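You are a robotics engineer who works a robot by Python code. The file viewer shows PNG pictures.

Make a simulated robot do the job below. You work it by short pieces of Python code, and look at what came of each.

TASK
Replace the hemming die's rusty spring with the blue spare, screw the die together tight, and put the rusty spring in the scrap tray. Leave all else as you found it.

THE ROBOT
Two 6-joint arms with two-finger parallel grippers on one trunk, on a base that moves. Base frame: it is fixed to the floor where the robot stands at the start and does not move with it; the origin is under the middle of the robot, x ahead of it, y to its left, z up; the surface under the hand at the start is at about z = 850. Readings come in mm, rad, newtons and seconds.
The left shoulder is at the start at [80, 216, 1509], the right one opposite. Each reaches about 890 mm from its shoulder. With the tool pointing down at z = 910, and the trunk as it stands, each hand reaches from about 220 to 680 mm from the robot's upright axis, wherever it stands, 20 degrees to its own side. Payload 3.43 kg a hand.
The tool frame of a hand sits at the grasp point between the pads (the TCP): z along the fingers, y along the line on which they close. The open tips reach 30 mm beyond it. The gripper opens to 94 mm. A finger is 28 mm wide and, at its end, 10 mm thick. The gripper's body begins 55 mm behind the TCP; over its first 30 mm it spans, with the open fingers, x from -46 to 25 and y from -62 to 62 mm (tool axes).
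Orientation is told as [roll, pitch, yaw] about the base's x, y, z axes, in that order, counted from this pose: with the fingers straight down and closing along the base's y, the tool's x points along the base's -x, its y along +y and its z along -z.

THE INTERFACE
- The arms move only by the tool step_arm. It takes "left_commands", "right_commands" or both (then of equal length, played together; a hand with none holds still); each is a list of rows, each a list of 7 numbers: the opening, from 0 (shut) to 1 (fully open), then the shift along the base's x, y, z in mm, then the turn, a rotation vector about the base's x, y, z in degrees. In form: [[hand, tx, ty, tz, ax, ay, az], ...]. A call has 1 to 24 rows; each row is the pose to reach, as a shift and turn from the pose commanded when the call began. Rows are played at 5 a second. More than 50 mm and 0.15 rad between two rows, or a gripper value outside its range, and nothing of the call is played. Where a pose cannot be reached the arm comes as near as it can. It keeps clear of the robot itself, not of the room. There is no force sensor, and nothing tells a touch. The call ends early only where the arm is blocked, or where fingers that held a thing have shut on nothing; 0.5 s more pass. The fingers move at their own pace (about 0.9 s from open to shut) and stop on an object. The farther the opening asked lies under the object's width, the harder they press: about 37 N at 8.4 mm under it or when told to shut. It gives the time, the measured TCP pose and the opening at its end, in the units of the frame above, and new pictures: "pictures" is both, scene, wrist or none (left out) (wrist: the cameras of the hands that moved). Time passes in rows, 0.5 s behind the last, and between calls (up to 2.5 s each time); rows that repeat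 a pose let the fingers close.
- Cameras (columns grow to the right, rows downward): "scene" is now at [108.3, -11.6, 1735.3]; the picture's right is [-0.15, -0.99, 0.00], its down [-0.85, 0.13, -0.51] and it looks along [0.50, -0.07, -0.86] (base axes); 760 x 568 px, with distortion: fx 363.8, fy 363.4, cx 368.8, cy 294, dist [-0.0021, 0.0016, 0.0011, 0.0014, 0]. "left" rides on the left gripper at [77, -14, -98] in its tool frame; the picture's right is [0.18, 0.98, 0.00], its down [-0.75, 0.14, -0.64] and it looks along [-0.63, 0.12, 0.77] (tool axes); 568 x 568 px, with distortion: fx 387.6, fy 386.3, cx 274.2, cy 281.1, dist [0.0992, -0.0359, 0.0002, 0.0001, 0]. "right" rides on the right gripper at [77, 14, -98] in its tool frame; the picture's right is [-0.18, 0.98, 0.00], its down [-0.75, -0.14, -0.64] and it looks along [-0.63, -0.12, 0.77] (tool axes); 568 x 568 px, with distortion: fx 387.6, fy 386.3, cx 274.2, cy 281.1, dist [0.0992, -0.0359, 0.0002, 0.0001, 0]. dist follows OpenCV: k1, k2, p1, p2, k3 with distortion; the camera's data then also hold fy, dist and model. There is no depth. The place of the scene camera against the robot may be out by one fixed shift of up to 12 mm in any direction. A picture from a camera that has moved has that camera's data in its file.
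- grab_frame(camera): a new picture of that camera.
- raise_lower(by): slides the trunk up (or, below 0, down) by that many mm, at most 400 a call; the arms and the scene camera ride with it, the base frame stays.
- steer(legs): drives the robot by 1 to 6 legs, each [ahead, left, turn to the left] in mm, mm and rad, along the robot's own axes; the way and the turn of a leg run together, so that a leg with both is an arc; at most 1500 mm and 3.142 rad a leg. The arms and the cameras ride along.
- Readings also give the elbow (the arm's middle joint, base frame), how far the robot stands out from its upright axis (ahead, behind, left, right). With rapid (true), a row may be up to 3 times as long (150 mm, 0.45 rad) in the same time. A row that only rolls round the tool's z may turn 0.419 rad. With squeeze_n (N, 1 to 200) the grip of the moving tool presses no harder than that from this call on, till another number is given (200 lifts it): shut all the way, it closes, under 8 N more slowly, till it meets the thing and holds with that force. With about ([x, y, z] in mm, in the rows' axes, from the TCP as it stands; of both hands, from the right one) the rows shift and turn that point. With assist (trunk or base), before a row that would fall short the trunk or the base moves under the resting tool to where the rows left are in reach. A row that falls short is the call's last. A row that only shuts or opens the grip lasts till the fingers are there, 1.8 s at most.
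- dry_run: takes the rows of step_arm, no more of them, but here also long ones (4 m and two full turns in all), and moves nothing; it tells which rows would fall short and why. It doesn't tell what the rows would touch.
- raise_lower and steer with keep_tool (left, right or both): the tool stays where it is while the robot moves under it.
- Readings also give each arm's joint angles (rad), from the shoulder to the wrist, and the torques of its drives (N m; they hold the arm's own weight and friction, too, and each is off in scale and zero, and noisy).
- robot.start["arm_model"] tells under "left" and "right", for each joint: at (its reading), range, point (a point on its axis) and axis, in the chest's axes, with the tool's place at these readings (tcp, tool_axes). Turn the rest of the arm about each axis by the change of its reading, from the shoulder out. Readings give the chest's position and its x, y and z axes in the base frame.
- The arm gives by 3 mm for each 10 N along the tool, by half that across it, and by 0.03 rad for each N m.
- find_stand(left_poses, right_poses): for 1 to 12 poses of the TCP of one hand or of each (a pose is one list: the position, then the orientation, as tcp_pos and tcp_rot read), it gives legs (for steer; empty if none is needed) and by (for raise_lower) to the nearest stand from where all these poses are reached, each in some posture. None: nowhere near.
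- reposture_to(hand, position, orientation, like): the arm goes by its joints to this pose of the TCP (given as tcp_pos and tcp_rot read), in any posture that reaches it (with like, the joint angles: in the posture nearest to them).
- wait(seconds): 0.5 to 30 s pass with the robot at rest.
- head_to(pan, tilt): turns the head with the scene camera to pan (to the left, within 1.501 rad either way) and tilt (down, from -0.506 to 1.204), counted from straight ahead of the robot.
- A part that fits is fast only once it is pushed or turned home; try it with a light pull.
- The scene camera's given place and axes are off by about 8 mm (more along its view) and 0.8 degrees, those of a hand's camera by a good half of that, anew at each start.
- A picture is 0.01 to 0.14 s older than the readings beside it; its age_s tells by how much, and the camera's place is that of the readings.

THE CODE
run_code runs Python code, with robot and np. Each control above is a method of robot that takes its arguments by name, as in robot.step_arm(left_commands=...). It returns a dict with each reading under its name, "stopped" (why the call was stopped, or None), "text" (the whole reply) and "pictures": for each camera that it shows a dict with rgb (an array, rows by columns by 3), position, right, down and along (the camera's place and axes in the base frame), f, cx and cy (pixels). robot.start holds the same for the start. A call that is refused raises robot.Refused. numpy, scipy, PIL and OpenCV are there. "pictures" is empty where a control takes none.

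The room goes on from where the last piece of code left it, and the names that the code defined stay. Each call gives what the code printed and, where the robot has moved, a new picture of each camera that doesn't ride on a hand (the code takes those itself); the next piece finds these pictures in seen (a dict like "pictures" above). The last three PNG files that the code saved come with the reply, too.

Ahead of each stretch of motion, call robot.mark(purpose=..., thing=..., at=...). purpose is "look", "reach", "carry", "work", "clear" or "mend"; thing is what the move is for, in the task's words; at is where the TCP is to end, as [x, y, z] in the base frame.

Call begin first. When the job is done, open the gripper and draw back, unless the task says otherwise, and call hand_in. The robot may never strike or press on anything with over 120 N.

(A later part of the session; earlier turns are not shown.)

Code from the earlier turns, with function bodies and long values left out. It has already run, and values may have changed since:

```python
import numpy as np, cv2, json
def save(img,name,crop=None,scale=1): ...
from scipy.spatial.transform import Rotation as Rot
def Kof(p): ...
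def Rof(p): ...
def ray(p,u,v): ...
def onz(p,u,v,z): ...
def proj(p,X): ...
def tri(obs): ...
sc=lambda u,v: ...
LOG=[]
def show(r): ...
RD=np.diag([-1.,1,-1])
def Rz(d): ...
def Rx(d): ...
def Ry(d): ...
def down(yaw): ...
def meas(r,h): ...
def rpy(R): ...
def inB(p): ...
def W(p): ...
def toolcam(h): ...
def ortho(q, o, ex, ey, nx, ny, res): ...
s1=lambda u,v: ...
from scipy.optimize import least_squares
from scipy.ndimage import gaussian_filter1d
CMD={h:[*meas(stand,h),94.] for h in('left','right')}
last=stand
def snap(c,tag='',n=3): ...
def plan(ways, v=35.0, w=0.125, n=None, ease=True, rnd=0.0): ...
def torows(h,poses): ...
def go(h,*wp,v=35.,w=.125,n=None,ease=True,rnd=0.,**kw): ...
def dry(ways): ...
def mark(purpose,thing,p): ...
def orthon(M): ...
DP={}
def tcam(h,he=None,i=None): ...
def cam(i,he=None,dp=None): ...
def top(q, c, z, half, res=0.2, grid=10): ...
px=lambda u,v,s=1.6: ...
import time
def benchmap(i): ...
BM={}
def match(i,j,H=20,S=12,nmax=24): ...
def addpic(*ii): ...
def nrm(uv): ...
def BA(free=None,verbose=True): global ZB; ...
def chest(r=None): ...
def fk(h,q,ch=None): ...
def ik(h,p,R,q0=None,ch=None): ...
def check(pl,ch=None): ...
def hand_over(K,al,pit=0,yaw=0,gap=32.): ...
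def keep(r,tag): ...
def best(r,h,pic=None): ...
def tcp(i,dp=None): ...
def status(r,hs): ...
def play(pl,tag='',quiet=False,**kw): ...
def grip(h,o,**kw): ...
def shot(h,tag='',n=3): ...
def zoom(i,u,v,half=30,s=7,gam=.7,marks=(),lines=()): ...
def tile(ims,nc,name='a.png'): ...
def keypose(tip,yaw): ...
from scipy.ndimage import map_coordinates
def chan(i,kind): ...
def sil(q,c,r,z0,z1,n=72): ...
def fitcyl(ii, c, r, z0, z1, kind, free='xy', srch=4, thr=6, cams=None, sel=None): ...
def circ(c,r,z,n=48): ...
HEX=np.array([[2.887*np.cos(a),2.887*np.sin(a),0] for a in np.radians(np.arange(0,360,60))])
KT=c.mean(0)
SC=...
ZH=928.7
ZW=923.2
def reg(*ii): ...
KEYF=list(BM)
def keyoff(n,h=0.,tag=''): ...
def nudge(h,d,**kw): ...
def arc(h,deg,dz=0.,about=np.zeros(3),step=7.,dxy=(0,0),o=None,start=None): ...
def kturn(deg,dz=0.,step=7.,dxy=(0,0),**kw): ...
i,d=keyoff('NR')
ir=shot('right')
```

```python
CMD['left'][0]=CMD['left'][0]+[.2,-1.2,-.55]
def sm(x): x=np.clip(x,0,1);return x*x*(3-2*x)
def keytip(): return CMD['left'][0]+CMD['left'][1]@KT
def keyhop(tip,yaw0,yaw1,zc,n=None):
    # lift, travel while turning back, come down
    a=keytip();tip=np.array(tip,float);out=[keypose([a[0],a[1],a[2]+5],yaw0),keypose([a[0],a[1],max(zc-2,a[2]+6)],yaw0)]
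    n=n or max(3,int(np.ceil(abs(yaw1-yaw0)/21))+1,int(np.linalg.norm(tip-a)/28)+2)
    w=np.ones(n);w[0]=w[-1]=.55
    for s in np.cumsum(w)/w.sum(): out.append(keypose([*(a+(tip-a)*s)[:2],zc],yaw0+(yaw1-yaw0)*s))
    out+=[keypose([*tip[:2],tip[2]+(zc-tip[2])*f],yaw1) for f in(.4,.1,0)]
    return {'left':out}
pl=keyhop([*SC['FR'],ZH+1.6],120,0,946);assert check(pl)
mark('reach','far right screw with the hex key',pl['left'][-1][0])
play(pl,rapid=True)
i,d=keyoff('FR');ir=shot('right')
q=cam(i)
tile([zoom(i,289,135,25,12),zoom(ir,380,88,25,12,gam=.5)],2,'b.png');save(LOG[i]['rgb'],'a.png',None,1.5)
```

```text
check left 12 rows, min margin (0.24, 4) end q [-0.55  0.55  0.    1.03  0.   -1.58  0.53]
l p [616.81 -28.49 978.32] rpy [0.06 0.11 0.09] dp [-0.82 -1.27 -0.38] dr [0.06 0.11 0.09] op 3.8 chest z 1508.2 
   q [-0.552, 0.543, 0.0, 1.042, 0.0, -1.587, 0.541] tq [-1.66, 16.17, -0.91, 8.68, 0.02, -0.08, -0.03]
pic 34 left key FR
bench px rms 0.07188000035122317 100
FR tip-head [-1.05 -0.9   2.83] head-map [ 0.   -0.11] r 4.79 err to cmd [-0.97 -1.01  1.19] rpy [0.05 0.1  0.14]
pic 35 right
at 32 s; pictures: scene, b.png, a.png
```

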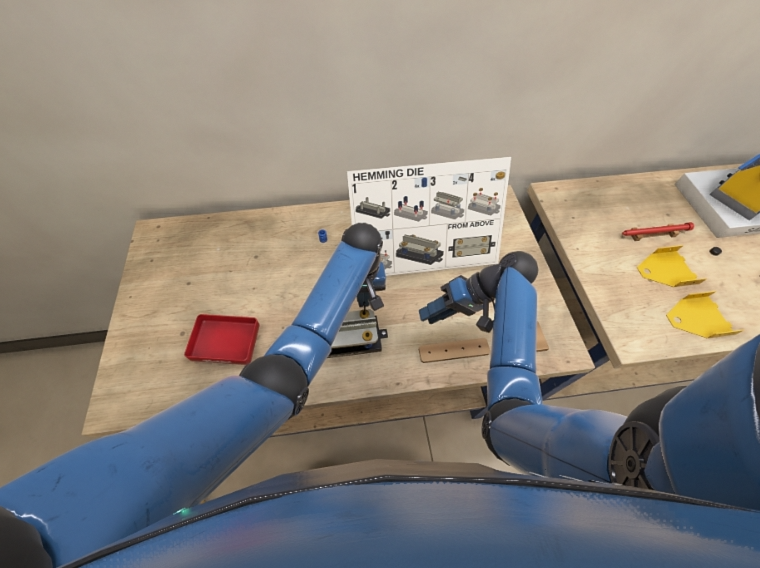

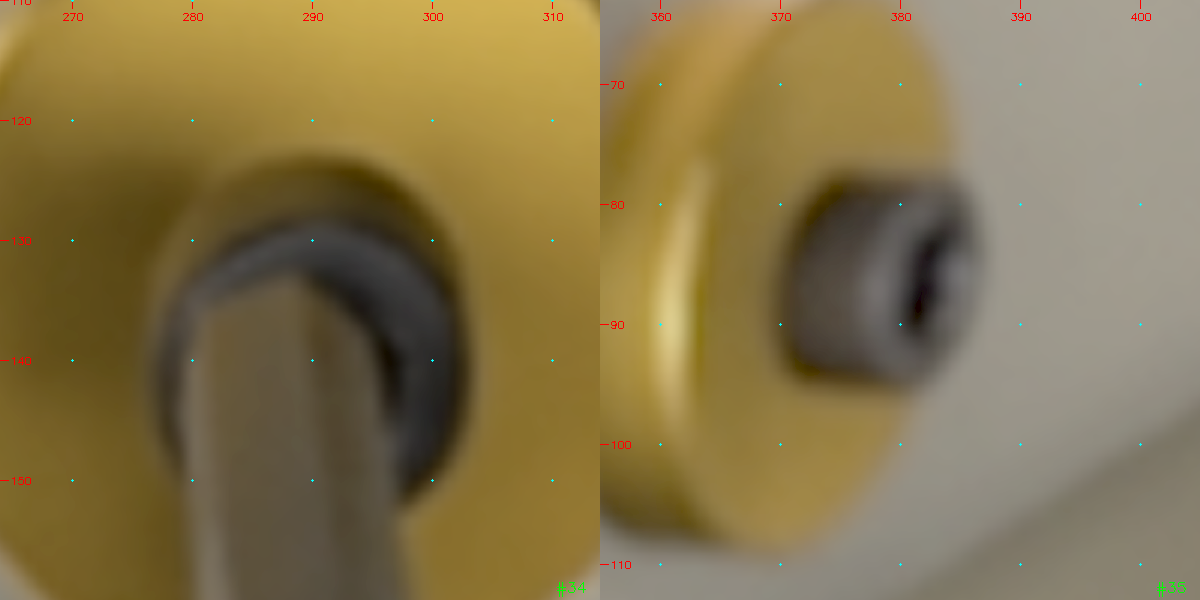

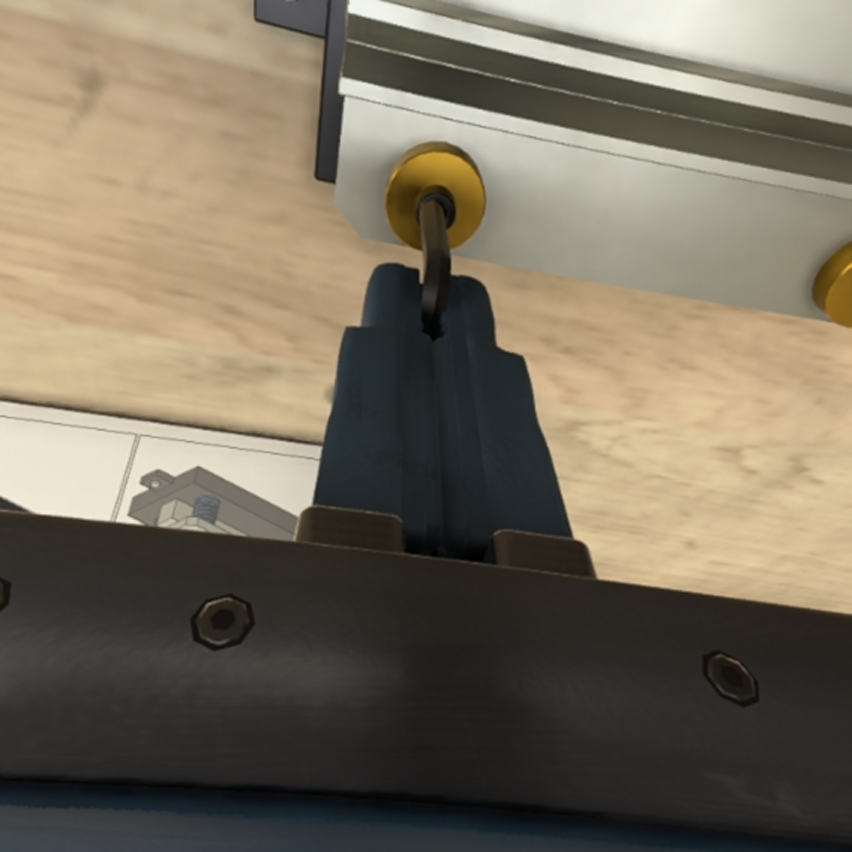

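```python
def fitkey(i,upd=True):
    global KT
    q=tcam('left');rgb=LOG[i]['rgb'].astype(float);k=KT.copy()
    segs=[(HEX[0],HEX[5],.2,.8),(HEX[0],HEX[1],.2,.8),(HEX[4],HEX[4]+[0,0,-14],.3,1),(HEX[1],HEX[1]+[0,0,-14],.3,1)]
    def pts(k,e=0): return np.concatenate([proj(q,k+a+(np.linspace(s0,s1,8)[:,None]+e)*(b-a)) for a,b,s0,s1 in segs])
    for sr in(2.5,1.5):
        U=pts(k);T=pts(k,.01)-U;N=np.c_[T[:,1],-T[:,0]];N/=np.linalg.norm(N,axis=1)[:,None]
        s=np.arange(-sr,sr+.01,.1);G=U[:,None]+s[None,:,None]*N[:,None]
        g=np.sqrt(sum(gaussian_filter1d(map_coordinates(rgb[...,c],[G[...,1],G[...,0]],order=3),5,axis=1,order=1,mode='nearest')**2 for c in range(3)))
        E=U+s[g.argmax(1)][:,None]*N
        so=least_squares(lambda x:((pts(np.r_[x,k[2]])-E)*N).sum(1),k[:2],loss='soft_l1',f_scale=.4);k[:2]=so.x
    print('key tip',k,'res',np.median(abs(so.fun)).round(2))
    if upd: KT=k
    return k
for j in(17,21,22,34): fitkey(j,j==34)
def keyoff(n,h=0.,tag='',track=False):
    i=shot('left','key '+n+tag);reg(i)
    if track: fitkey(i)
    q=cam(i);p,R=tcp(i);tip=p+R@KT;xd=R[:2,0]
    f=fitcyl(i,SC[n],4.8,ZW+h,ZH+h,'dark','xyr',3,sel=lambda e,far:e@xd>-.55)
    d=tip-[f['x'],f['y'],ZH+h]
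    print(n,'tip-head',d,'head-map',np.array([f['x'],f['y']])-SC[n],'r',f['r'],'err to cmd',p-CMD['left'][0],'rot err',Rot.from_matrix(R@CMD['left'][1].T).as_rotvec(degrees=True))
    return i,d
def kview(i,half=25,s=8): return zoom(i,289,140,half,s,marks=proj(tcam('left'),KT+HEX[[0,1,5]]))
def keyin(n,h=0.,depth=3.9):
    i,d=keyoff(n,h,track=True);ims=[kview(i)]
    for _ in range(2):
        if np.hypot(*d[:2])<.6: break
        nudge('left',np.r_[-.85*d[:2],.8-d[2]],n=1,quiet=True);i,d=keyoff(n,h,track=True);ims.append(kview(i))
    p0,R,_=CMD['left'];c=p0+np.r_[-.8*d[:2],-d[2]]
    play({'left':[(c+[0,0,z],R,0) for z in(.5,-1.2,-depth)]})
    i,d=keyoff(n,h);ims.append(kview(i));tile(ims,len(ims),'b.png');return d
mark('work','far right screw with the hex key',CMD['left'][0]+[1,1,-6])
d=keyin('FR')
```

```text
key tip [18.93 -0.41 48.4 ] res 0.07
key tip [19.04 -0.58 48.4 ] res 0.12
key tip [18.89 -0.52 48.4 ] res 0.15
key tip [19.01 -0.84 48.4 ] res 0.18
pic 36 left key FR
bench px rms 0.06653130116422597 98
key tip [19.01 -0.84 48.4 ] res 0.2
FR tip-head [-1.11 -1.27  2.82] head-map [-0.03 -0.08] r 4.78 err to cmd [-1.   -0.98  1.19] rot err [0.04 0.09 0.14]
pic 37 left key FR
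bench px rms 0.07244278171407743 108
key tip [19.   -0.81 48.4 ] res 0.17
FR tip-head [-0.3  -0.57  1.34] head-map [-0.04  0.1 ] r 4.72 err to cmd [-1.09 -1.2   1.71] rot err [0.02 0.17 0.1 ]
pic 38 left key FR
bench px rms 0.06973486872410328 98
key tip [19.01 -0.87 48.4 ] res 0.18
FR tip-head [ 0.04 -0.32  0.69] head-map [-0.01  0.09] r 4.75 err to cmd [-1.   -1.4   1.62] rot err [0.03 0.11 0.1 ]
l p [617.2  -25.92 973.99] rpy [0.13 0.28 0.11] dp [-1.6  -0.52  2.45] dr [0.13 0.28 0.11] op 3.8 chest z 1508.3 
   q [-0.546, 0.548, 0.0, 1.014, 0.002, -1.567, 0.536] tq [-1.58, 15.13, -0.85, 7.07, -0.03, 0.08, 0.02]
pic 39 left key FR
bench px rms 0.0764118425757403 98
FR tip-head [-0.21  0.74 -2.56] head-map [ 0.01 -0.08] r 4.77 err to cmd [-1.11 -0.75  2.93] rot err [0.03 0.22 0.14]
at 34 s; pictures: scene, b.png
```

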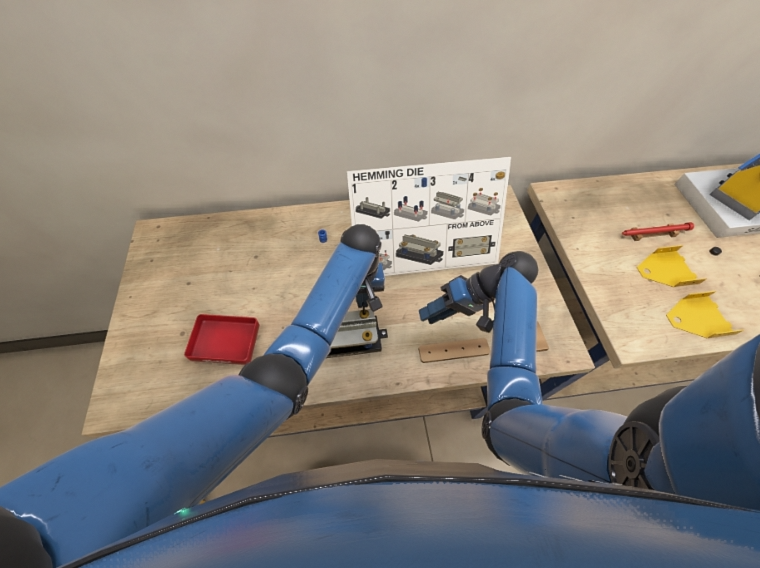

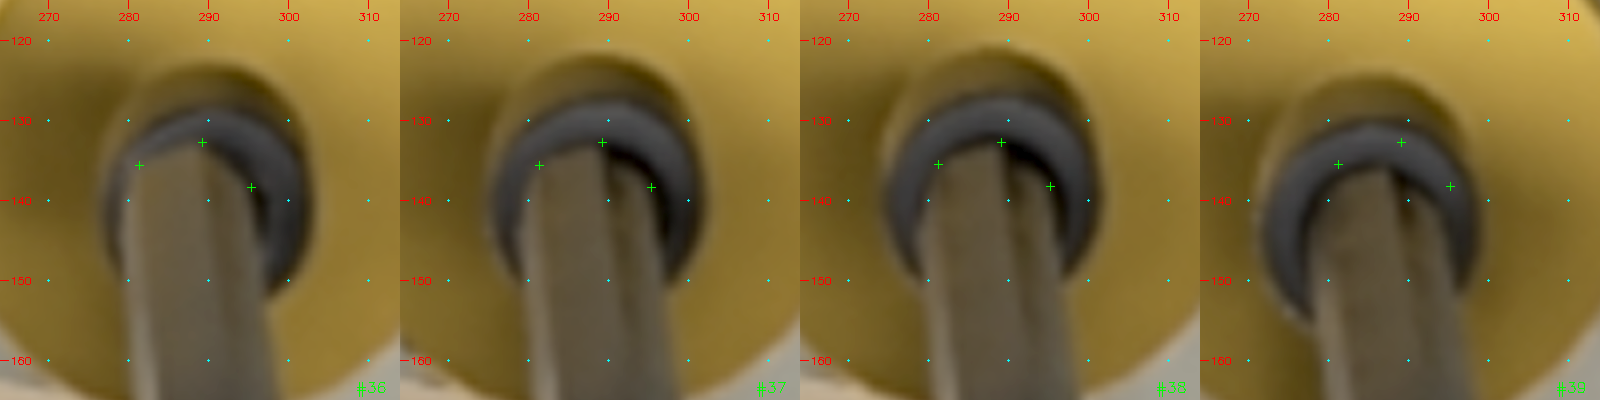

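```python
def lag(tag=''):
    r=robot.grab_frame(camera='left');keep(r,'lag'+tag);i=len(LOG)-1;reg(i);p,R=tcp(i)
    e=Rot.from_matrix(R@CMD['left'][1].T).as_rotvec(degrees=True)
    print(i,'yaw',rpy(CMD['left'][1])[2].round(1),'rot err',e,'pos err',p-CMD['left'][0],'tq7',last['left_joint torques'][6],'op',last['left_opening'])
    return i,e
mark('work','loosen the far right screw with the hex key',arc('left',120,0,KT)[-1][0])
ims=[]
for k,dg in enumerate((7,5,5,6,8)):
    kturn(dg,step=8.2,dxy=(.2,-.6) if k==0 else (0,0),quiet=True);i,e=lag();ims.append(kview(i))
kturn(89,dz=.3,step=8.2);i,e=lag();ims.append(kview(i))
tile(ims,3,'b.png')
```

```text
bench px rms 0.14439483368041775 100
40 yaw 7.0 rot err [ 0.15  0.12 -1.  ] pos err [-1.7  -1.24  2.03] tq7 0.05 op 3.8
bench px rms 0.06612720119360371 92
41 yaw 12.0 rot err [ 0.15  0.32 -0.29] pos err [-1.33 -0.9   2.81] tq7 -0.01 op 3.8
bench px rms 0.1368601679597553 96
42 yaw 17.0 rot err [ 0.09  0.08 -0.58] pos err [-1.27 -1.29  2.88] tq7 0.03 op 3.8
bench px rms 0.1253424651854196 94
43 yaw 23.0 rot err [-0.01  0.1  -0.4 ] pos err [-1.36 -1.15  3.14] tq7 -0.02 op 3.8
bench px rms 0.07570557451955286 96
44 yaw 31.0 rot err [-0.11  0.33 -0.24] pos err [-1.18 -0.9   3.22] tq7 0.03 op 3.8
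l p [587.82  -9.6  974.56] rpy [ -0.13   0.   119.78] dp [-1.92  1.23  2.72] dr [ 0.07 -0.11 -0.22] op 3.9 chest z 1509.2 
   q [-0.55, 0.431, 0.0, 1.206, -0.002, -1.637, 2.628] tq [-1.73, 14.23, -0.8, 7.65, 0.21, 1.02, 0.01]
bench px rms 0.19641781276144557 42
45 yaw 120.0 rot err [-0.02  0.01 -0.78] pos err [-0.56 -0.29  2.9 ] tq7 0.01 op 3.9
at 39 s; pictures: scene, b.png
```

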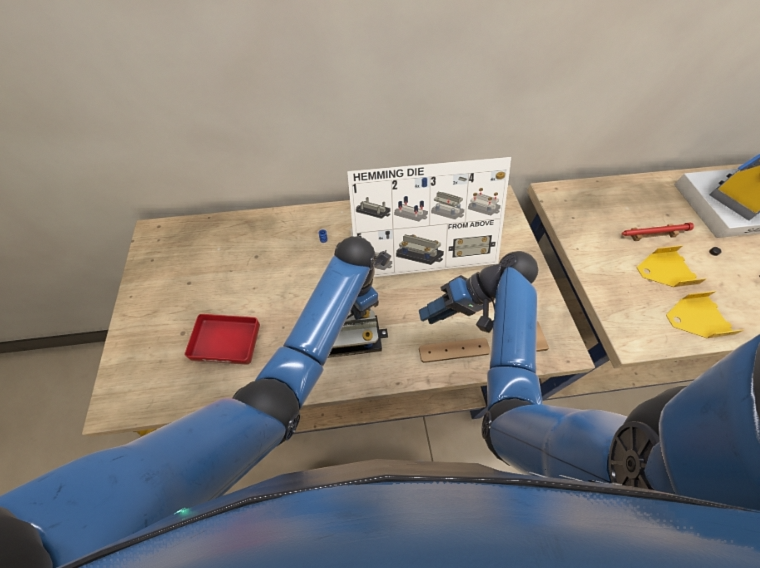

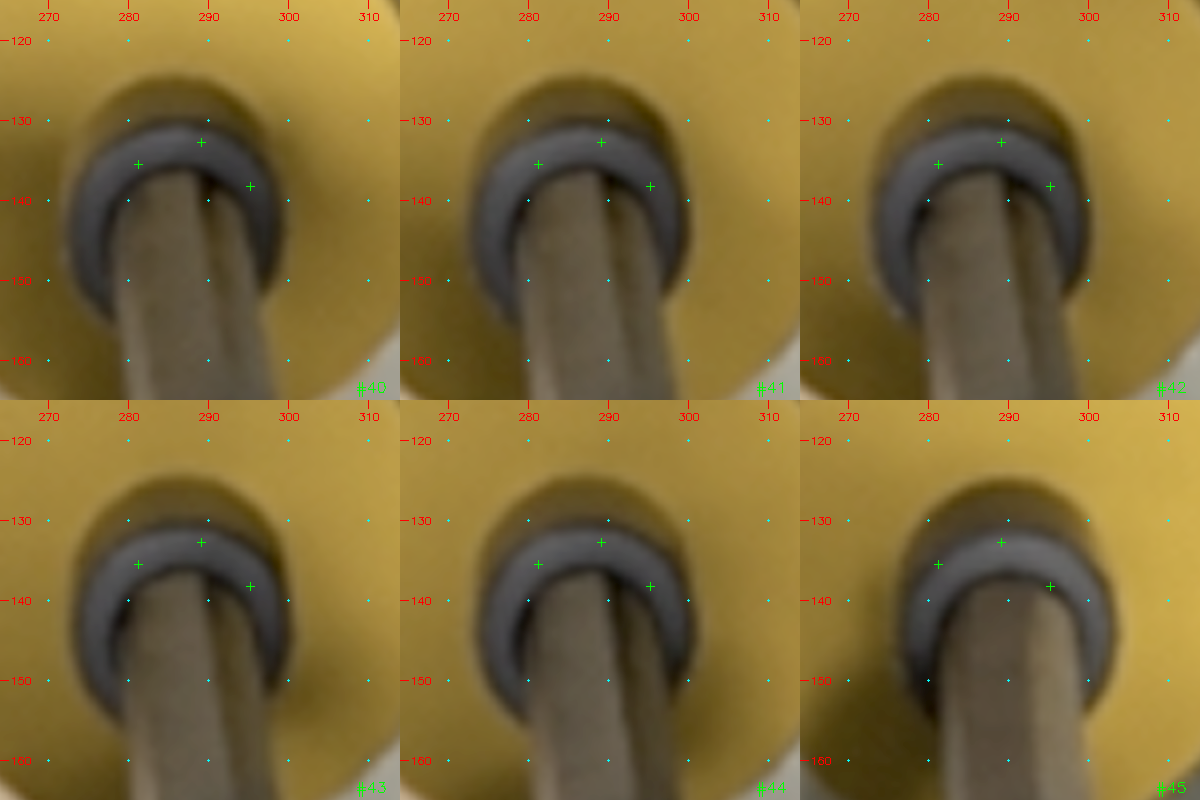

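```python
pl=keyhop([*SC['FL'],ZH+1.5],120,0,942);assert check(pl)
mark('reach','far left screw with the hex key',pl['left'][-1][0])
play(pl,rapid=True)
mark('work','far left screw with the hex key',CMD['left'][0]+[0,0,-5])
d=keyin('FL')
```

```text
check left 12 rows, min margin (0.3, 4) end q [-0.34  0.38  0.    1.29  0.   -1.67  0.32]
l p [618.38  94.51 978.64] rpy [-0.13 -0.02  0.13] dp [-0.08  1.35  0.04] dr [-0.13 -0.02  0.13] op 3.8 chest z 1508.0 
   q [-0.333, 0.375, 0.0, 1.309, 0.003, -1.684, 0.321] tq [-1.32, 14.37, -0.79, 9.15, 0.05, -0.04, 0.0]
pic 46 left key FL
bench px rms 0.06216692182037484 66
key tip [19.14 -0.37 48.4 ] res 0.09
FL tip-head [-0.11  0.4   2.86] head-map [-0.12 -0.08] r 4.76 err to cmd [-0.14  0.02  1.37] rot err [-0.2  -0.04  0.07]
l p [617.78  92.33 974.13] rpy [0.16 0.07 0.07] dp [-0.77 -0.51  2.29] dr [0.16 0.07 0.07] op 3.8 chest z 1508.8 
   q [-0.337, 0.38, 0.0, 1.286, -0.002, -1.669, 0.325] tq [-2.47, 13.56, -0.71, 7.6, 0.42, 0.12, -0.03]
pic 47 left key FL
bench px rms 0.059136793072228536 68
FL tip-head [-0.18  0.01 -2.86] head-map [-0.1  -0.24] r 4.73 err to cmd [-0.16 -0.33  2.37] rot err [-0.04  0.08  0.12]
at 43 s; pictures: scene, b.png
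```

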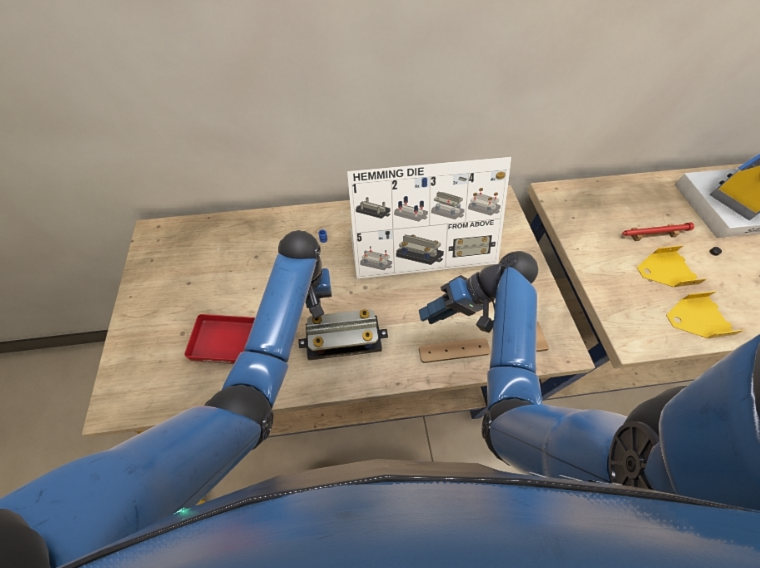

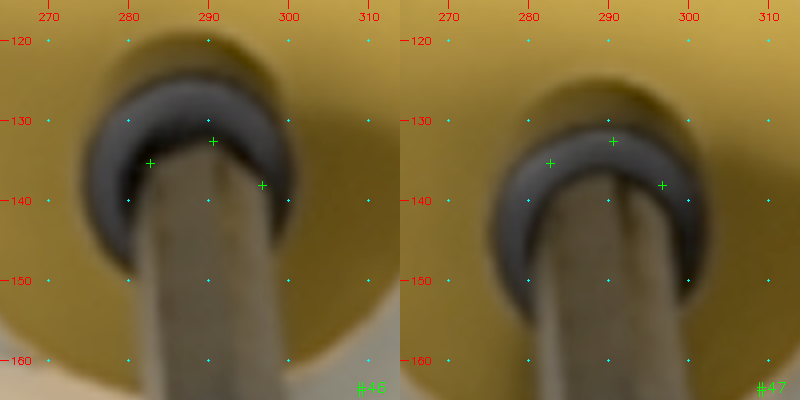

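```python
mark('work','loosen the far left screw with the hex key',arc('left',120,0,KT)[-1][0])
kturn(120,dz=.5,step=8.2);i,d=keyoff('FL',.3)
pl=keyhop([*SC['NL'],ZH+1.0],120,0,946);assert check(pl)
mark('reach','near left screw with the hex key',pl['left'][-1][0])
play(pl,rapid=True)
mark('work','near left screw with the hex key',CMD['left'][0]+[0,0,-5])
d=keyin('NL')
```

```text
l p [589.2  109.01 974.75] rpy [ -0.15  -0.03 119.94] dp [-0.32  0.14  2.4 ] dr [ 0.1  -0.12 -0.06] op 3.8 chest z 1508.7 
   q [-0.323, 0.276, 0.0, 1.44, -0.003, -1.714, 2.403] tq [-2.03, 11.95, -0.96, 8.16, 0.53, 0.64, 0.0]
pic 48 left key FL
bench px rms 0.24366812631373908 20
FL tip-head [ 0.09 -0.02 -3.31] head-map [ 0.72 -0.58] r 4.82 err to cmd [ 0.79 -0.8   1.74] rot err [ 0.07 -0.15 -0.22]
check left 12 rows, min margin (0.21, 4) end q [-0.38  0.21  0.    1.54 -0.   -1.75  0.36]
l p [557.51  93.29 979.27] rpy [0.03 0.09 0.07] dp [-1.18  0.28  1.17] dr [0.03 0.09 0.07] op 3.8 chest z 1508.1 
   q [-0.379, 0.209, 0.0, 1.546, 0.0, -1.758, 0.367] tq [-1.29, 11.79, -0.65, 8.55, 0.03, -0.08, -0.02]
pic 49 left key NL
no bench match 49
key tip [19.02 -0.79 48.4 ] res 0.19
NL tip-head [-0.88  0.04  2.1 ] head-map [ 0.01 -0.58] r 4.8 err to cmd [-0.95 -0.13  1.08] rot err [0.03 0.05 0.04]
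pic 50 left key NL
no bench match 50
key tip [19.08 -0.83 48.4 ] res 0.21
NL tip-head [ 0.07 -0.07 -0.21] head-map [0.92 0.  ] r 4.44 err to cmd [0.18 0.44 0.09] rot err [0.   0.   0.05]
l p [557.94  93.5  973.69] rpy [0.1  0.06 0.  ] dp [-1.45  0.46  0.58] dr [0.1  0.06 0.  ] op 3.8 chest z 1508.1 
   q [-0.379, 0.211, 0.0, 1.529, -0.002, -1.744, 0.367] tq [-2.15, 11.05, -0.64, 8.98, 0.31, 0.24, 0.05]
pic 51 left key NL
no bench match 51
NL tip-head [-1.65 -0.29 -3.57] head-map [1.31 0.12] r 4.86 err to cmd [-1.04  0.18  0.4 ] rot err [ 0.11  0.07 -0.01]
at 50 s; pictures: scene, b.png
```

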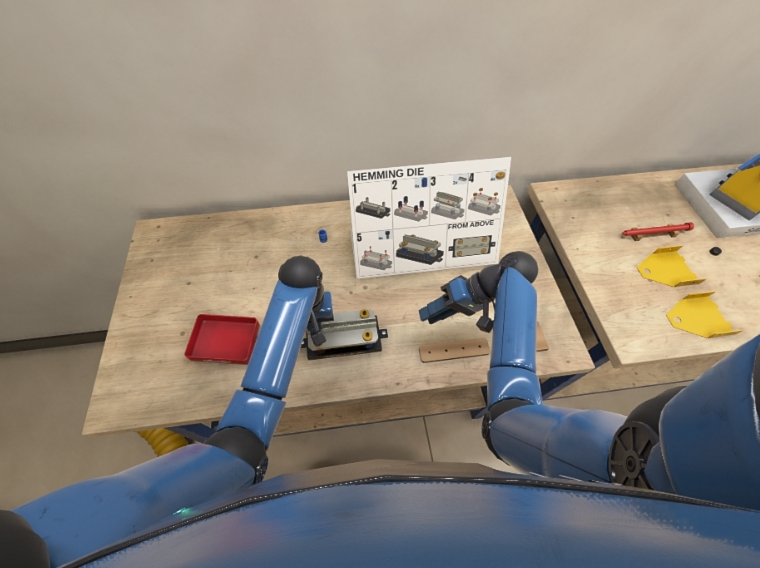

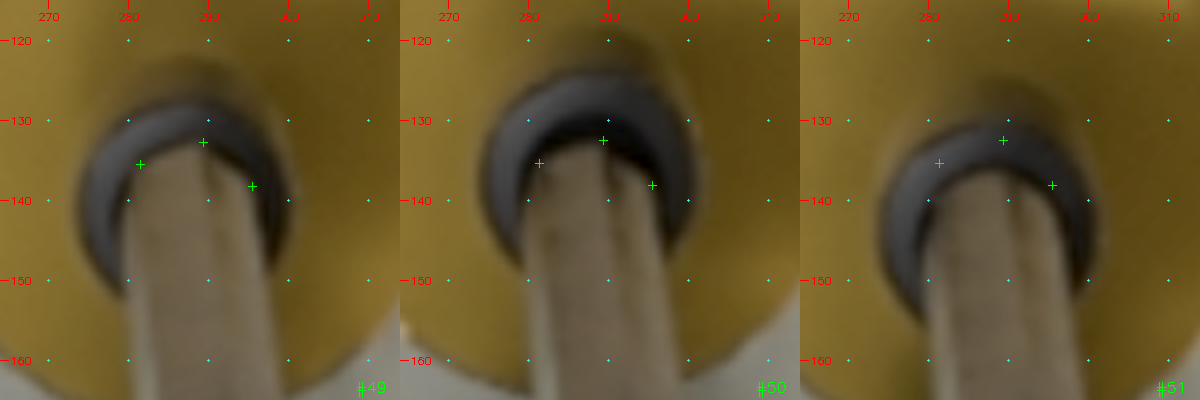

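```python
mark('work','loosen the near left screw with the hex key',arc('left',120,0,KT)[-1][0])
kturn(120,dz=.3,step=8.2,dxy=(-.4,0));i,d=keyoff('NL',.3);im0=kview(i)
CMD['left'][0]=CMD['left'][0]+[-.3,0,.8]
PARKL=(np.array([520,275,990.]),Rx(-45)@RD,0)
p0,R0_,_=CMD['left']
mark('clear','hex key out of the near left screw',PARKL[0])
tr=(np.array([*SC['NR'],972.]),down(-145),14)
pl=plan({'left':[(p0+[0,0,8],None,0),(p0+[0,0,30],None,0),([525,200,1005],Rx(-20)@down(55),0),PARKL,PARKL],
         'right':[(None,None,None),(None,None,None),([545,-150,995],Rx(25)@down(-45),18),([540,-50,990],Rx(3)@down(-120),14),tr]},v=32,w=.3,rnd=.5)
assert check(pl)
play(pl,rapid=True)
ir=shot('right','over NR');il=shot('left','park');KEYF+=[ir,il];reg(ir);
save(LOG[ir]['rgb'],'a.png',None,1.6);save(LOG[il]['rgb'],'b.png',None,1.6);save(im0,'c.png')
```

```text
l p [527.43 109.31 974.26] rpy [ -0.25  -0.28 120.36] dp [-2.22  0.99  0.85] dr [ 0.37 -0.07  0.36] op 3.8 chest z 1508.7 
   q [-0.372, 0.119, 0.0, 1.649, -0.007, -1.772, 2.459] tq [-2.96, 10.41, -1.01, 8.16, 0.77, 0.96, -0.05]
pic 52 left key NL
no bench match 52
NL tip-head [ 0.61  0.15 -3.08] head-map [-1.92  1.09] r 4.81 err to cmd [-1.81  1.3   1.01] rot err [ 0.37 -0.05  0.38]
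check left 12 rows, min margin (0.09, 4) end q [ 0.43  0.14  0.    1.49  0.75 -1.92 -0.28]
check right 12 rows, min margin (0.08, 5) end q [-0.38  0.15  0.    1.6   0.   -1.75  2.92]
l p [518.98 275.04 991.61] rpy [-44.87  -0.03  -0.04] dp [-1.02  0.04  1.61] dr [ 0.13 -0.03 -0.04] op 3.8 chest z 1509.0 
   q [0.431, 0.126, 0.0, 1.506, 0.749, -1.923, -0.281] tq [-1.68, 8.98, -0.84, 8.53, 0.75, -0.23, -0.04]
r p [539.41 -25.37 974.39] rpy [  -0.02   -0.24 -145.24] dp [0.56 1.98 2.39] dr [-0.12  0.21 -0.24] op 15.4 chest z 1509.0 
   q [-0.384, 0.154, 0.0, 1.604, 0.0, -1.763, 2.932] tq [0.01, 11.5, 0.69, 7.02, 0.04, 0.02, 0.0]
pic 53 right over NR
pic 54 left park
Traceback (most recent call last):
  File "code31", line 13, in <module>
    ir=shot('right','over NR');il=shot('left','park');KEYF+=[ir,il];reg(ir);
                                                                    ~~~^^^^
  File "code20", line 12, in reg
    m=match(i,j,nmax=14)
  File "code8", line 21, in match
    (a,ma,qa,za),(b,mb,qb,zb)=BM[i],BM[j]
                                    ~~^^^
KeyError: 54
at 56 s; pictures: scene
```

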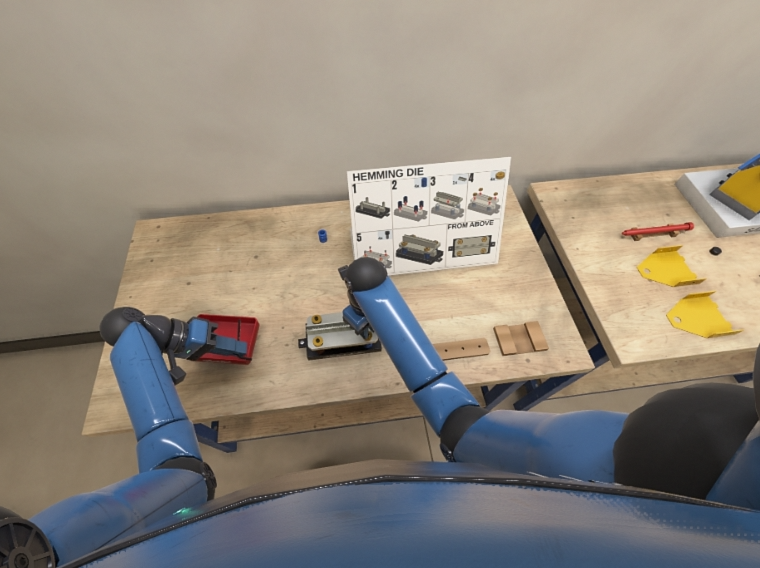

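```python
addpic(53,54)
save(LOG[53]['rgb'],'a.png',None,1.6);save(LOG[54]['rgb'],'b.png',None,1.6)
BA([53,54])
print(tcp(53)[0]-CMD['right'][0])
ims=[]
for i,n in((53,'NR'),(54,'NR'),(54,'NL'),(54,'FL'),(54,'FR')):
    print(i,n,fitcyl(i,SC[n],12.2,915.6,923,'y','xy'));e=fitcyl.edges
    print('     ',fitcyl(i,SC[n],4.8,923.5,929.1,'dark','xy',3));ims.append(zoom(i,*proj(cam(i),[*SC[n],922])[0],35,6,lines=e+fitcyl.edges))
tile(ims,3,'c.png')
```

```text
53 {2: 3, 11: 11, 19: 14, 20: 12}
54 {1: 4, 2: 3, 4: 21}
bench px rms 0.09565033618255737 136
  dp 53 [ 2.02 -0.24  0.   -0.02 -0.09  0.13] sd [0.26 0.23 0.34]
  dp 54 [-0.26  0.32 -0.12 -0.03 -0.03 -0.02] sd [0.21 0.26 0.41]
[2.48 1.52 1.95]
53 NR {'x': 539.08, 'y': -27.36, 'r': 12.2, 'b': 915.6, 't': 923.0, 'h': 0.0, 'n': 43, 'med': 0.38}
      {'x': 539.03, 'y': -27.56, 'r': 4.8, 'b': 923.5, 't': 929.1, 'h': 0.0, 'n': 46, 'med': 0.1}
54 NR {'x': 539.06, 'y': -26.4, 'r': 12.2, 'b': 915.6, 't': 923.0, 'h': 0.0, 'n': 44, 'med': 0.22}
      {'x': 539.01, 'y': -26.58, 'r': 4.8, 'b': 923.5, 't': 929.1, 'h': 0.0, 'n': 50, 'med': 0.2}
54 NL {'x': 539.51, 'y': 92.81, 'r': 12.2, 'b': 915.6, 't': 923.0, 'h': 0.0, 'n': 56, 'med': 0.2}
      {'x': 539.53, 'y': 92.91, 'r': 4.8, 'b': 923.5, 't': 929.1, 'h': 0.0, 'n': 72, 'med': 0.11}
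54 FL {'x': 599.14, 'y': 91.86, 'r': 12.2, 'b': 915.6, 't': 923.0, 'h': 0.0, 'n': 44, 'med': 0.24}
      {'x': 599.35, 'y': 92.57, 'r': 4.8, 'b': 923.5, 't': 929.1, 'h': 0.0, 'n': 72, 'med': 0.19}
54 FR {'x': 597.7, 'y': -26.7, 'r': 12.2, 'b': 915.6, 't': 923.0, 'h': 0.0, 'n': 25, 'med': 0.28}
      {'x': 598.19, 'y': -26.59, 'r': 4.8, 'b': 923.5, 't': 929.1, 'h': 0.0, 'n': 72, 'med': 0.22}
at 56 s; pictures: a.png, b.png, c.png
```

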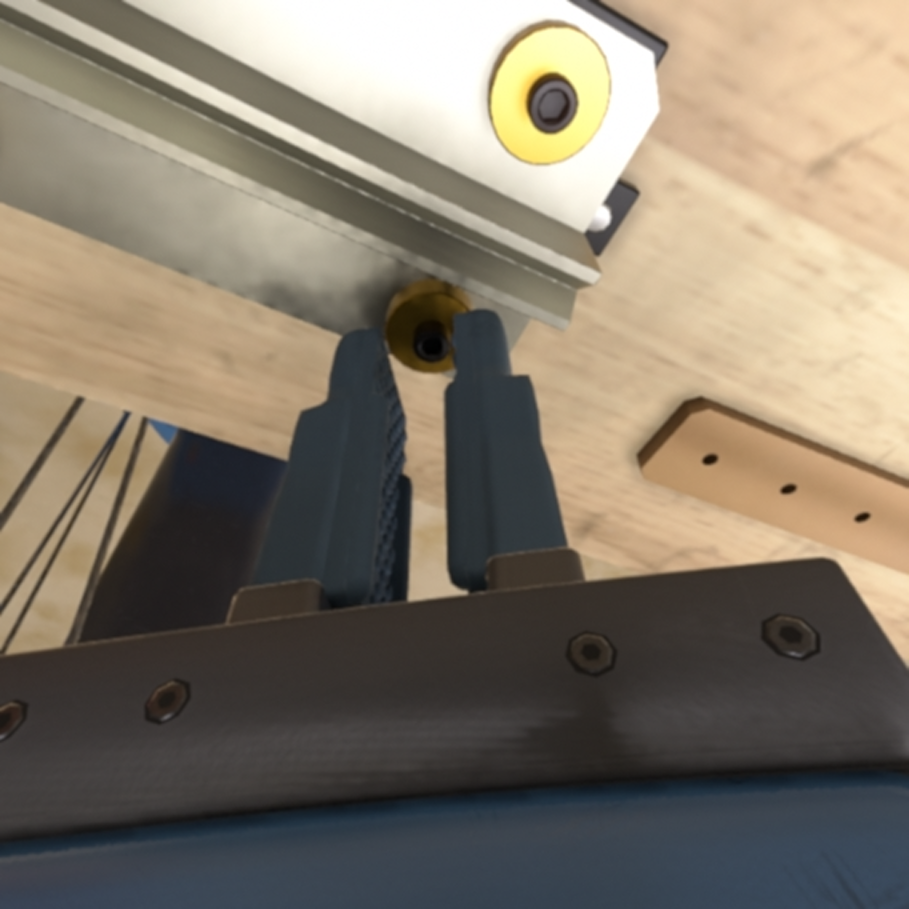

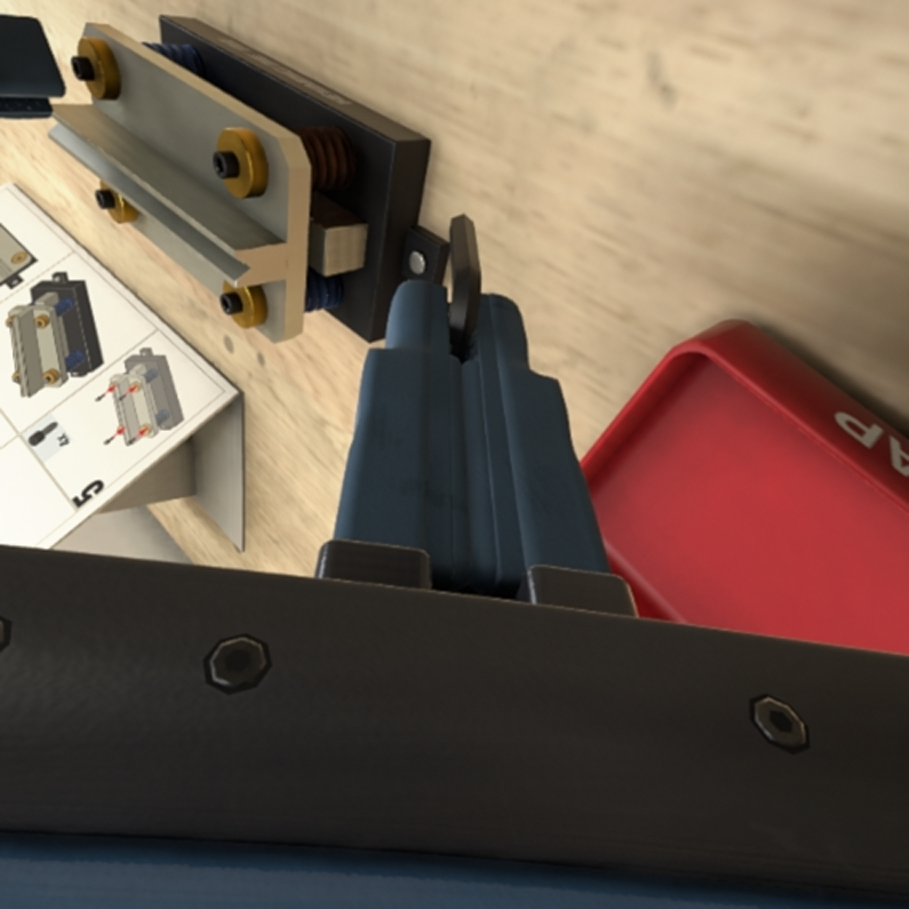

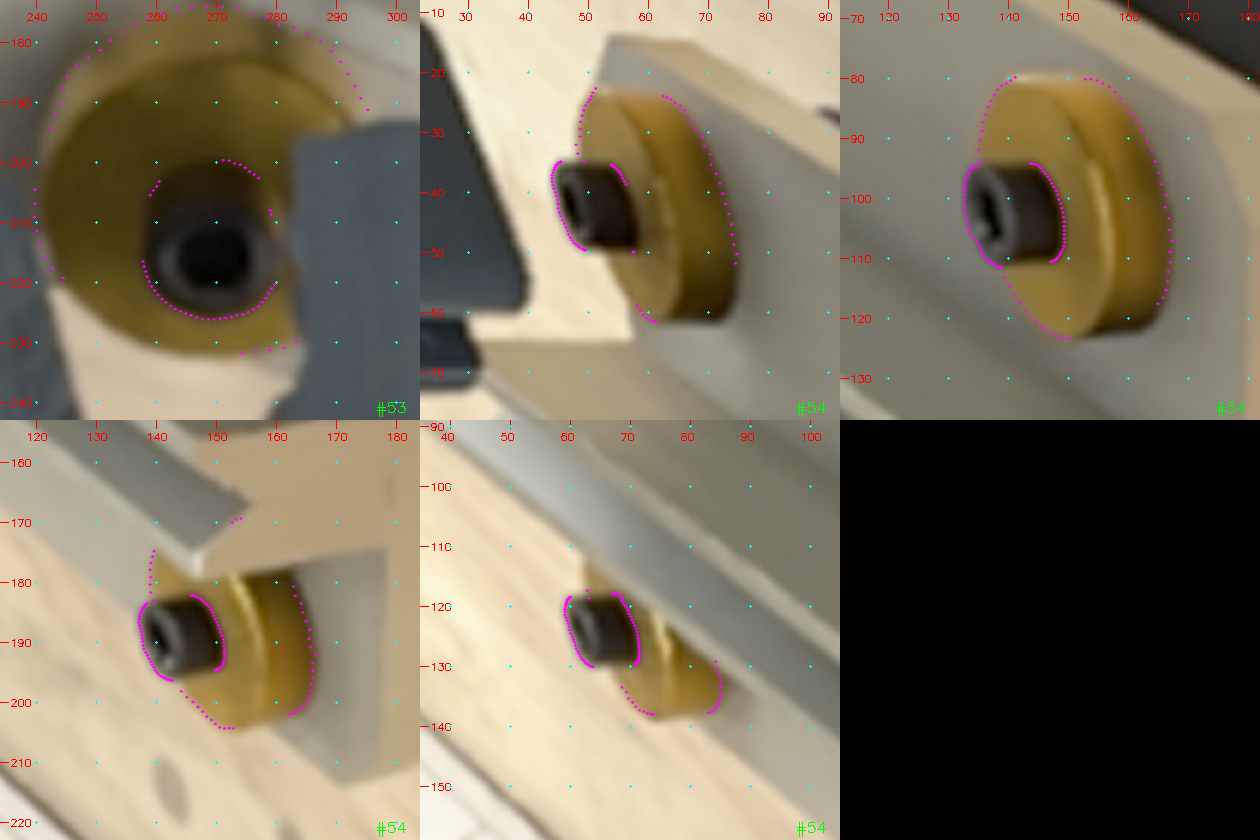

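```python
i=shot('right','over NR settled')
print(inB(LOG[53])['position'],inB(LOG[i])['position'],np.abs(LOG[53]['rgb'].astype(float)-LOG[i]['rgb']).mean())
addpic(32,34,46,48);KEYF=list(BM)
t=time.time();BA(verbose=False);print(time.time()-t)
for j in KEYF: print(j,DP[j])
for n,ii in(('NR',[11,12,19,20]),('FR',[2,11,12,19])): print(n,fitcyl(ii,SC[n],4.8,ZW,ZH,'dark','xyrbt',2.5))
print(tcp(53)[0]-CMD['right'][0])
```

```text
pic 55 right over NR settled
[ 610.66    6.58 1071.  ] [ 610.66    6.58 1071.  ] 3.3785004628711235
32 {19: 9}
34 {2: 24, 4: 24, 5: 3, 12: 24, 20: 9}
46 {1: 23, 2: 6, 4: 17, 54: 7}
48 {4: 10}
bench px rms 0.09028430161749167 1184
HE {'left': array([ 67.69, -14.65, -89.32,   0.13,   0.11,  -0.25]), 'right': array([ 78.84,  16.74, -97.19,   0.03,   0.2 ,   0.17])} ZB 849.015221354749 [13.46 28.73] 
sd [0.22 0.2  0.48 0.06 0.06 0.06 0.24 0.21 0.47 0.06 0.05 0.05 0.43 0.11 0.44]
0.7826738357543945
1 [ 0.34 -0.09  0.02 -0.05  0.07  0.  ]
2 [ 0.22  0.49  0.29 -0.01  0.03  0.  ]
4 [ 0.11  0.29 -0.15 -0.02 -0.01  0.05]
5 [-0.45  0.86  0.32  0.02  0.01  0.  ]
6 [-0.39  0.55 -0.02  0.04  0.04  0.01]
7 [ 0.62  0.02 -0.12 -0.05 -0.02  0.02]
8 [ 0.4  -0.31  0.15 -0.01 -0.05  0.02]
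11 [-1.11 -0.2  -0.6   0.12  0.06 -0.02]
12 [-0.24 -0.04 -0.64 -0.01  0.05 -0.11]
19 [-0.08  0.73  0.24 -0.06  0.01  0.08]
20 [-0.75 -0.47 -0.13 -0.03  0.03 -0.08]
53 [ 1.37  0.01  0.02 -0.02 -0.05  0.11]
54 [-0.49  0.32 -0.31  0.   -0.01  0.02]
32 [ 0.54 -0.07 -0.13 -0.01 -0.02 -0.06]
34 [ 0.1   0.42  0.62 -0.04  0.03  0.07]
46 [-0.47 -0.75  1.01 -0.05 -0.03 -0.02]
48 [ 0.7  -1.43 -0.34 -0.05  0.01 -0.14]
NR {'x': 538.4, 'y': -27.05, 'r': 4.81, 'b': 923.3, 't': 928.58, 'h': 0.0, 'n': 264, 'med': 0.13}
FR {'x': 598.29, 'y': -27.38, 'r': 4.75, 'b': 923.37, 't': 928.73, 'h': 0.0, 'n': 272, 'med': 0.1}
[1.83 1.76 1.96]
at 56 s; pictures: none, as the robot has not moved
```

```python
SC={'NR':np.array([538.4,-27.05]),'FR':np.array([598.3,-27.4]),'FL':np.array([599.0,92.55]),'NL':np.array([539.1,92.9])}
CMD['right'][0]=CMD['right'][0]+[1.5,1.5,1.3]
def where(h,tag='',n=2):
    rs=[robot.grab_frame(camera=h) for _ in range(n+1)];r=rs[-1]
    r['pictures'][h]['rgb']=np.round(np.mean([x['pictures'][h]['rgb'] for x in rs[1:]],0)).astype('u1')
    keep(r,tag);i=len(LOG)-1;reg(i);p,R=tcp(i)
    print('pic',i,h,tag,'at',p,'err',p-CMD[h][0],'rot err',Rot.from_matrix(R@CMD[h][1].T).as_rotvec(degrees=True),'dp',DP.get(i,np.zeros(6))[:3]);return i,p
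def side(X,half=35,s=8,**kw):
    j=shot('left',n=2);return zoom(j,*proj(cam(LP),X)[0],half,s,**kw)
LP=54
t=np.array([*SC['NR'],954.])
mark('reach','near right screw',t)
go('right',(t,None,14),v=9)
i,p=where('right','at NR')
tile([zoom(i,268,235,70,4,gam=.5,lines=[proj(tcam('right'),circ((0,0),4.8,p[2]-929.1,24))]),side([*SC['NR'],927])],2)
```

```text
r p [537.72 -28.24 953.98] rpy [  -0.09   -0.18 -145.02] dp [-0.68 -1.19 -0.02] dr [-0.03  0.2  -0.02] op 15.4 chest z 1509.0 
   q [-0.377, 0.141, 0.0, 1.56, 0.002, -1.705, 2.922] tq [-0.01, 10.79, 0.38, 6.81, 0.03, 0.16, -0.02]
bench px rms 0.10638815241740912 80
pic 56 right at NR at [538.81 -28.2  954.38] err [ 0.41 -1.15  0.38] rot err [-0.09  0.16 -0.06] dp [1.25 0.19 0.56]
pic 57 left
at 58 s; pictures: scene, a.png
```

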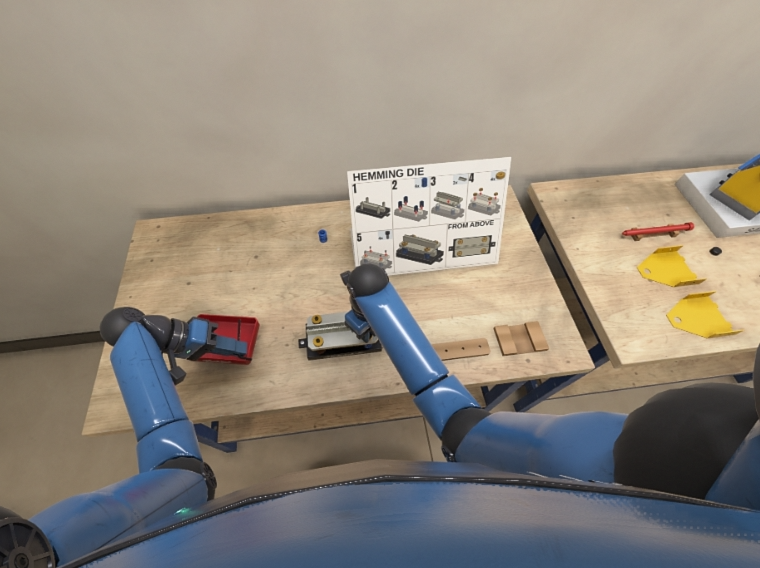

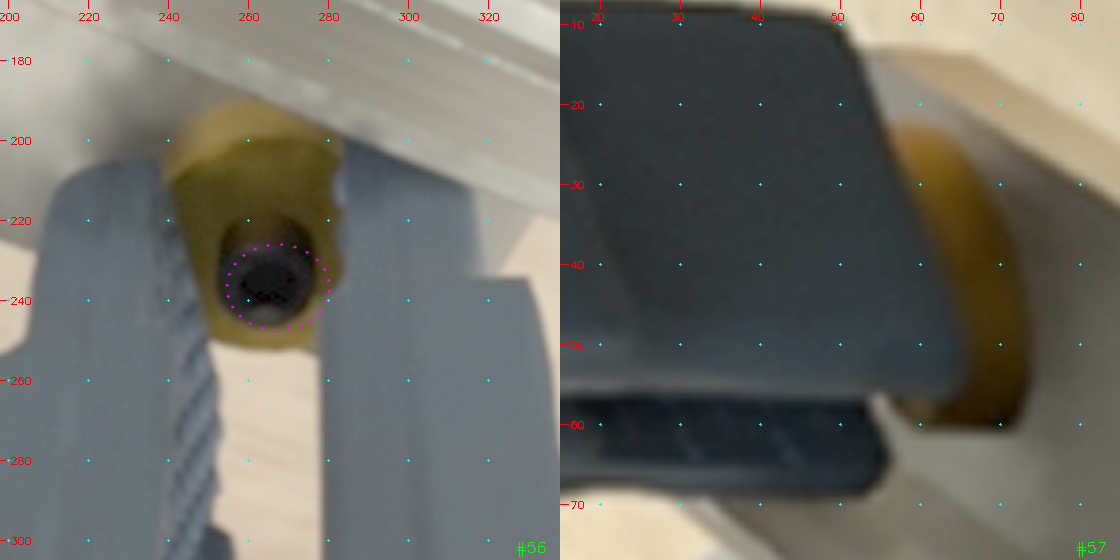

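```python
p0=CMD['right'][0]+[0,.9,-.4];R=CMD['right'][1]
mark('work','unscrew the near right screw',p0)
play({'right':[(p0,R,14),(p0,R,0)]});i0,pa=where('right','gripped')
play({'right':arc('right',330,2.4,step=22)},rapid=True);i,pb=where('right','turned');print('rise',pb-pa)
tile([zoom(i0,268,235,70,3,gam=.5),zoom(i,268,235,70,3,gam=.5),side([*SC['NR'],927],35,6)],3)
```

```text
r p [537.33 -28.01 954.55] rpy [  -0.04   -0.07 -145.03] dp [-1.07 -1.86  0.95] dr [-0.01  0.09 -0.03] op 8.7 chest z 1509.0 
   q [-0.38, 0.141, 0.0, 1.56, 0.0, -1.703, 2.925] tq [-1.15, 11.34, 1.02, 6.32, 0.02, 0.07, 0.09]
bench px rms 0.10454933694867465 66
pic 58 right gripped at [537.89 -27.86 954.14] err [-0.51 -1.71  0.54] rot err [ 0.01  0.1  -0.04] dp [ 1.02  0.83 -0.08]
r p [536.12 -27.2  955.42] rpy [   0.01   -0.01 -174.76] dp [-2.28 -1.05 -0.58] dr [-0.01  0.01  0.24] op 8.6 chest z 1508.9 
   q [-0.382, 0.138, 0.0, 1.567, 0.0, -1.705, -2.838] tq [0.17, 10.27, 0.49, 7.11, 0.16, -0.35, -0.02]
bench px rms 0.2087703278147143 92
pic 59 right turned at [537.22 -27.18 954.89] err [-1.18 -1.03 -1.11] rot err [-0.06 -0.13 -0.25] dp [1.18 0.81 0.06]
rise [-0.67  0.68  0.75]
pic 60 left
at 62 s; pictures: scene, a.png
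```

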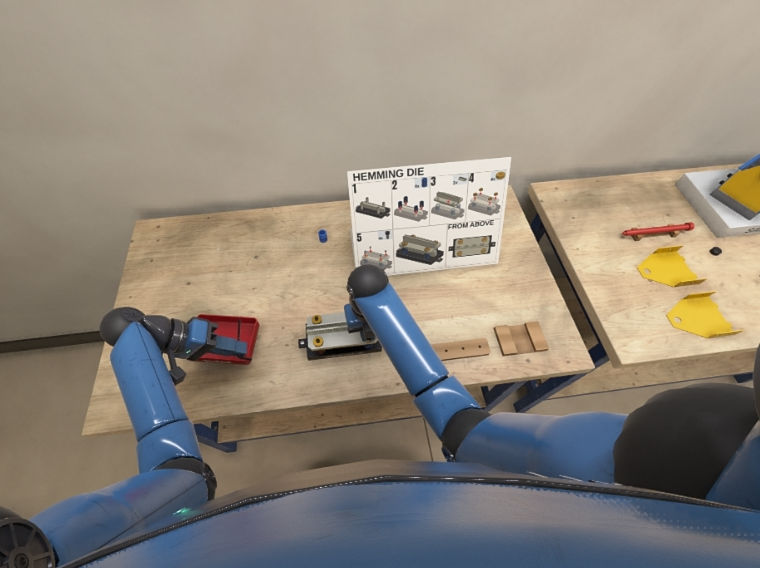

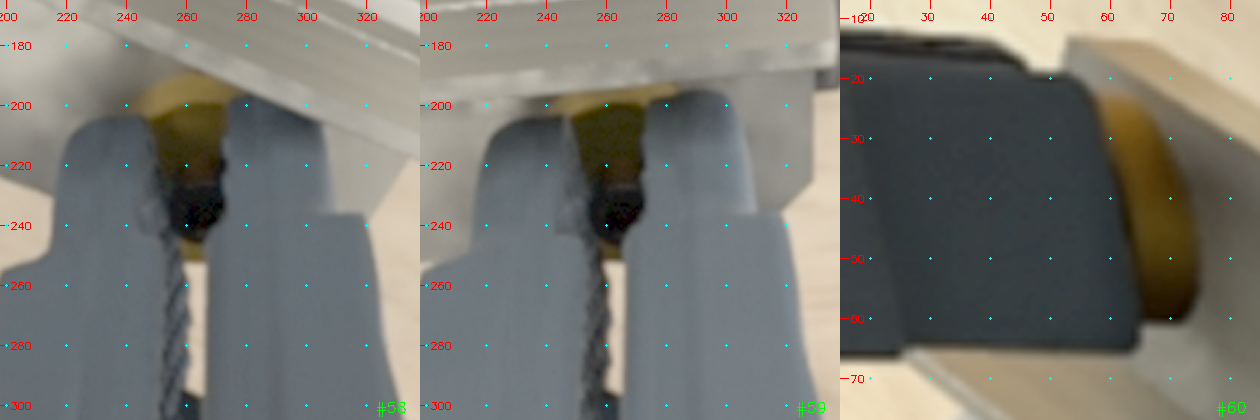

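```python
def roll(h,start,deg,dz=0.,o=None,step=24.,dxy=(0,0)):
    p0,R0_,o0=start;n=int(np.ceil(abs(deg)/step+.9));w=np.ones(n)
    if n>2: w[0]=.6;w[-1]=.5
    return [(p0+np.r_[dxy,dz]*s,Rz(deg*s)@R0_,o0 if o is None else o) for s in np.cumsum(w)/w.sum()]
def stroke(c,z,yaw0,deg,dz,back=None,oo=14.5,look=True):
    # open, roll back to yaw0, pinch at height z, turn
    p=np.r_[c,z]
    if back:
        st=(p,CMD['right'][1],oo)
        play({'right':[(CMD['right'][0],CMD['right'][1],oo)]+roll('right',st,back)},rapid=True,quiet=True)
        if look: ia,_=where('right','open')
    st=(p,down(yaw0),0)
    play({'right':[st]+roll('right',st,deg,dz)},rapid=True,quiet=True)
    i,pb=where('right','turned');print('   op',last['right_opening'],'tq',last['right_joint torques'])
    return ([ia] if back and look else [])+[i],pb
C=SC['NR']+[-.3,.6]
ii,pb=stroke(C,954.5,-145,330,2.6,back=-330)
tile([zoom(i,268,235,70,3,gam=.5) for i in ii]+[side([*SC['NR'],927],35,6)],3)
```

```text
bench px rms 0.14320298297763215 94
pic 61 right open at [538.88 -28.11 954.36] err [ 0.78 -1.66 -0.14] rot err [ 0.12  0.23 -0.06] dp [ 2.29  0.96 -0.32]
bench px rms 0.48324301312363777 82
pic 62 right turned at [536.24 -27.03 954.75] err [-1.86 -0.58 -2.35] rot err [ 0.08 -0.17 -0.53] dp [-0.31  1.04  0.13]
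   op 8.7 tq [-0.64, 10.07, 0.36, 6.71, -0.09, -0.57, -0.09]
pic 63 left
at 70 s; pictures: scene, a.png
```

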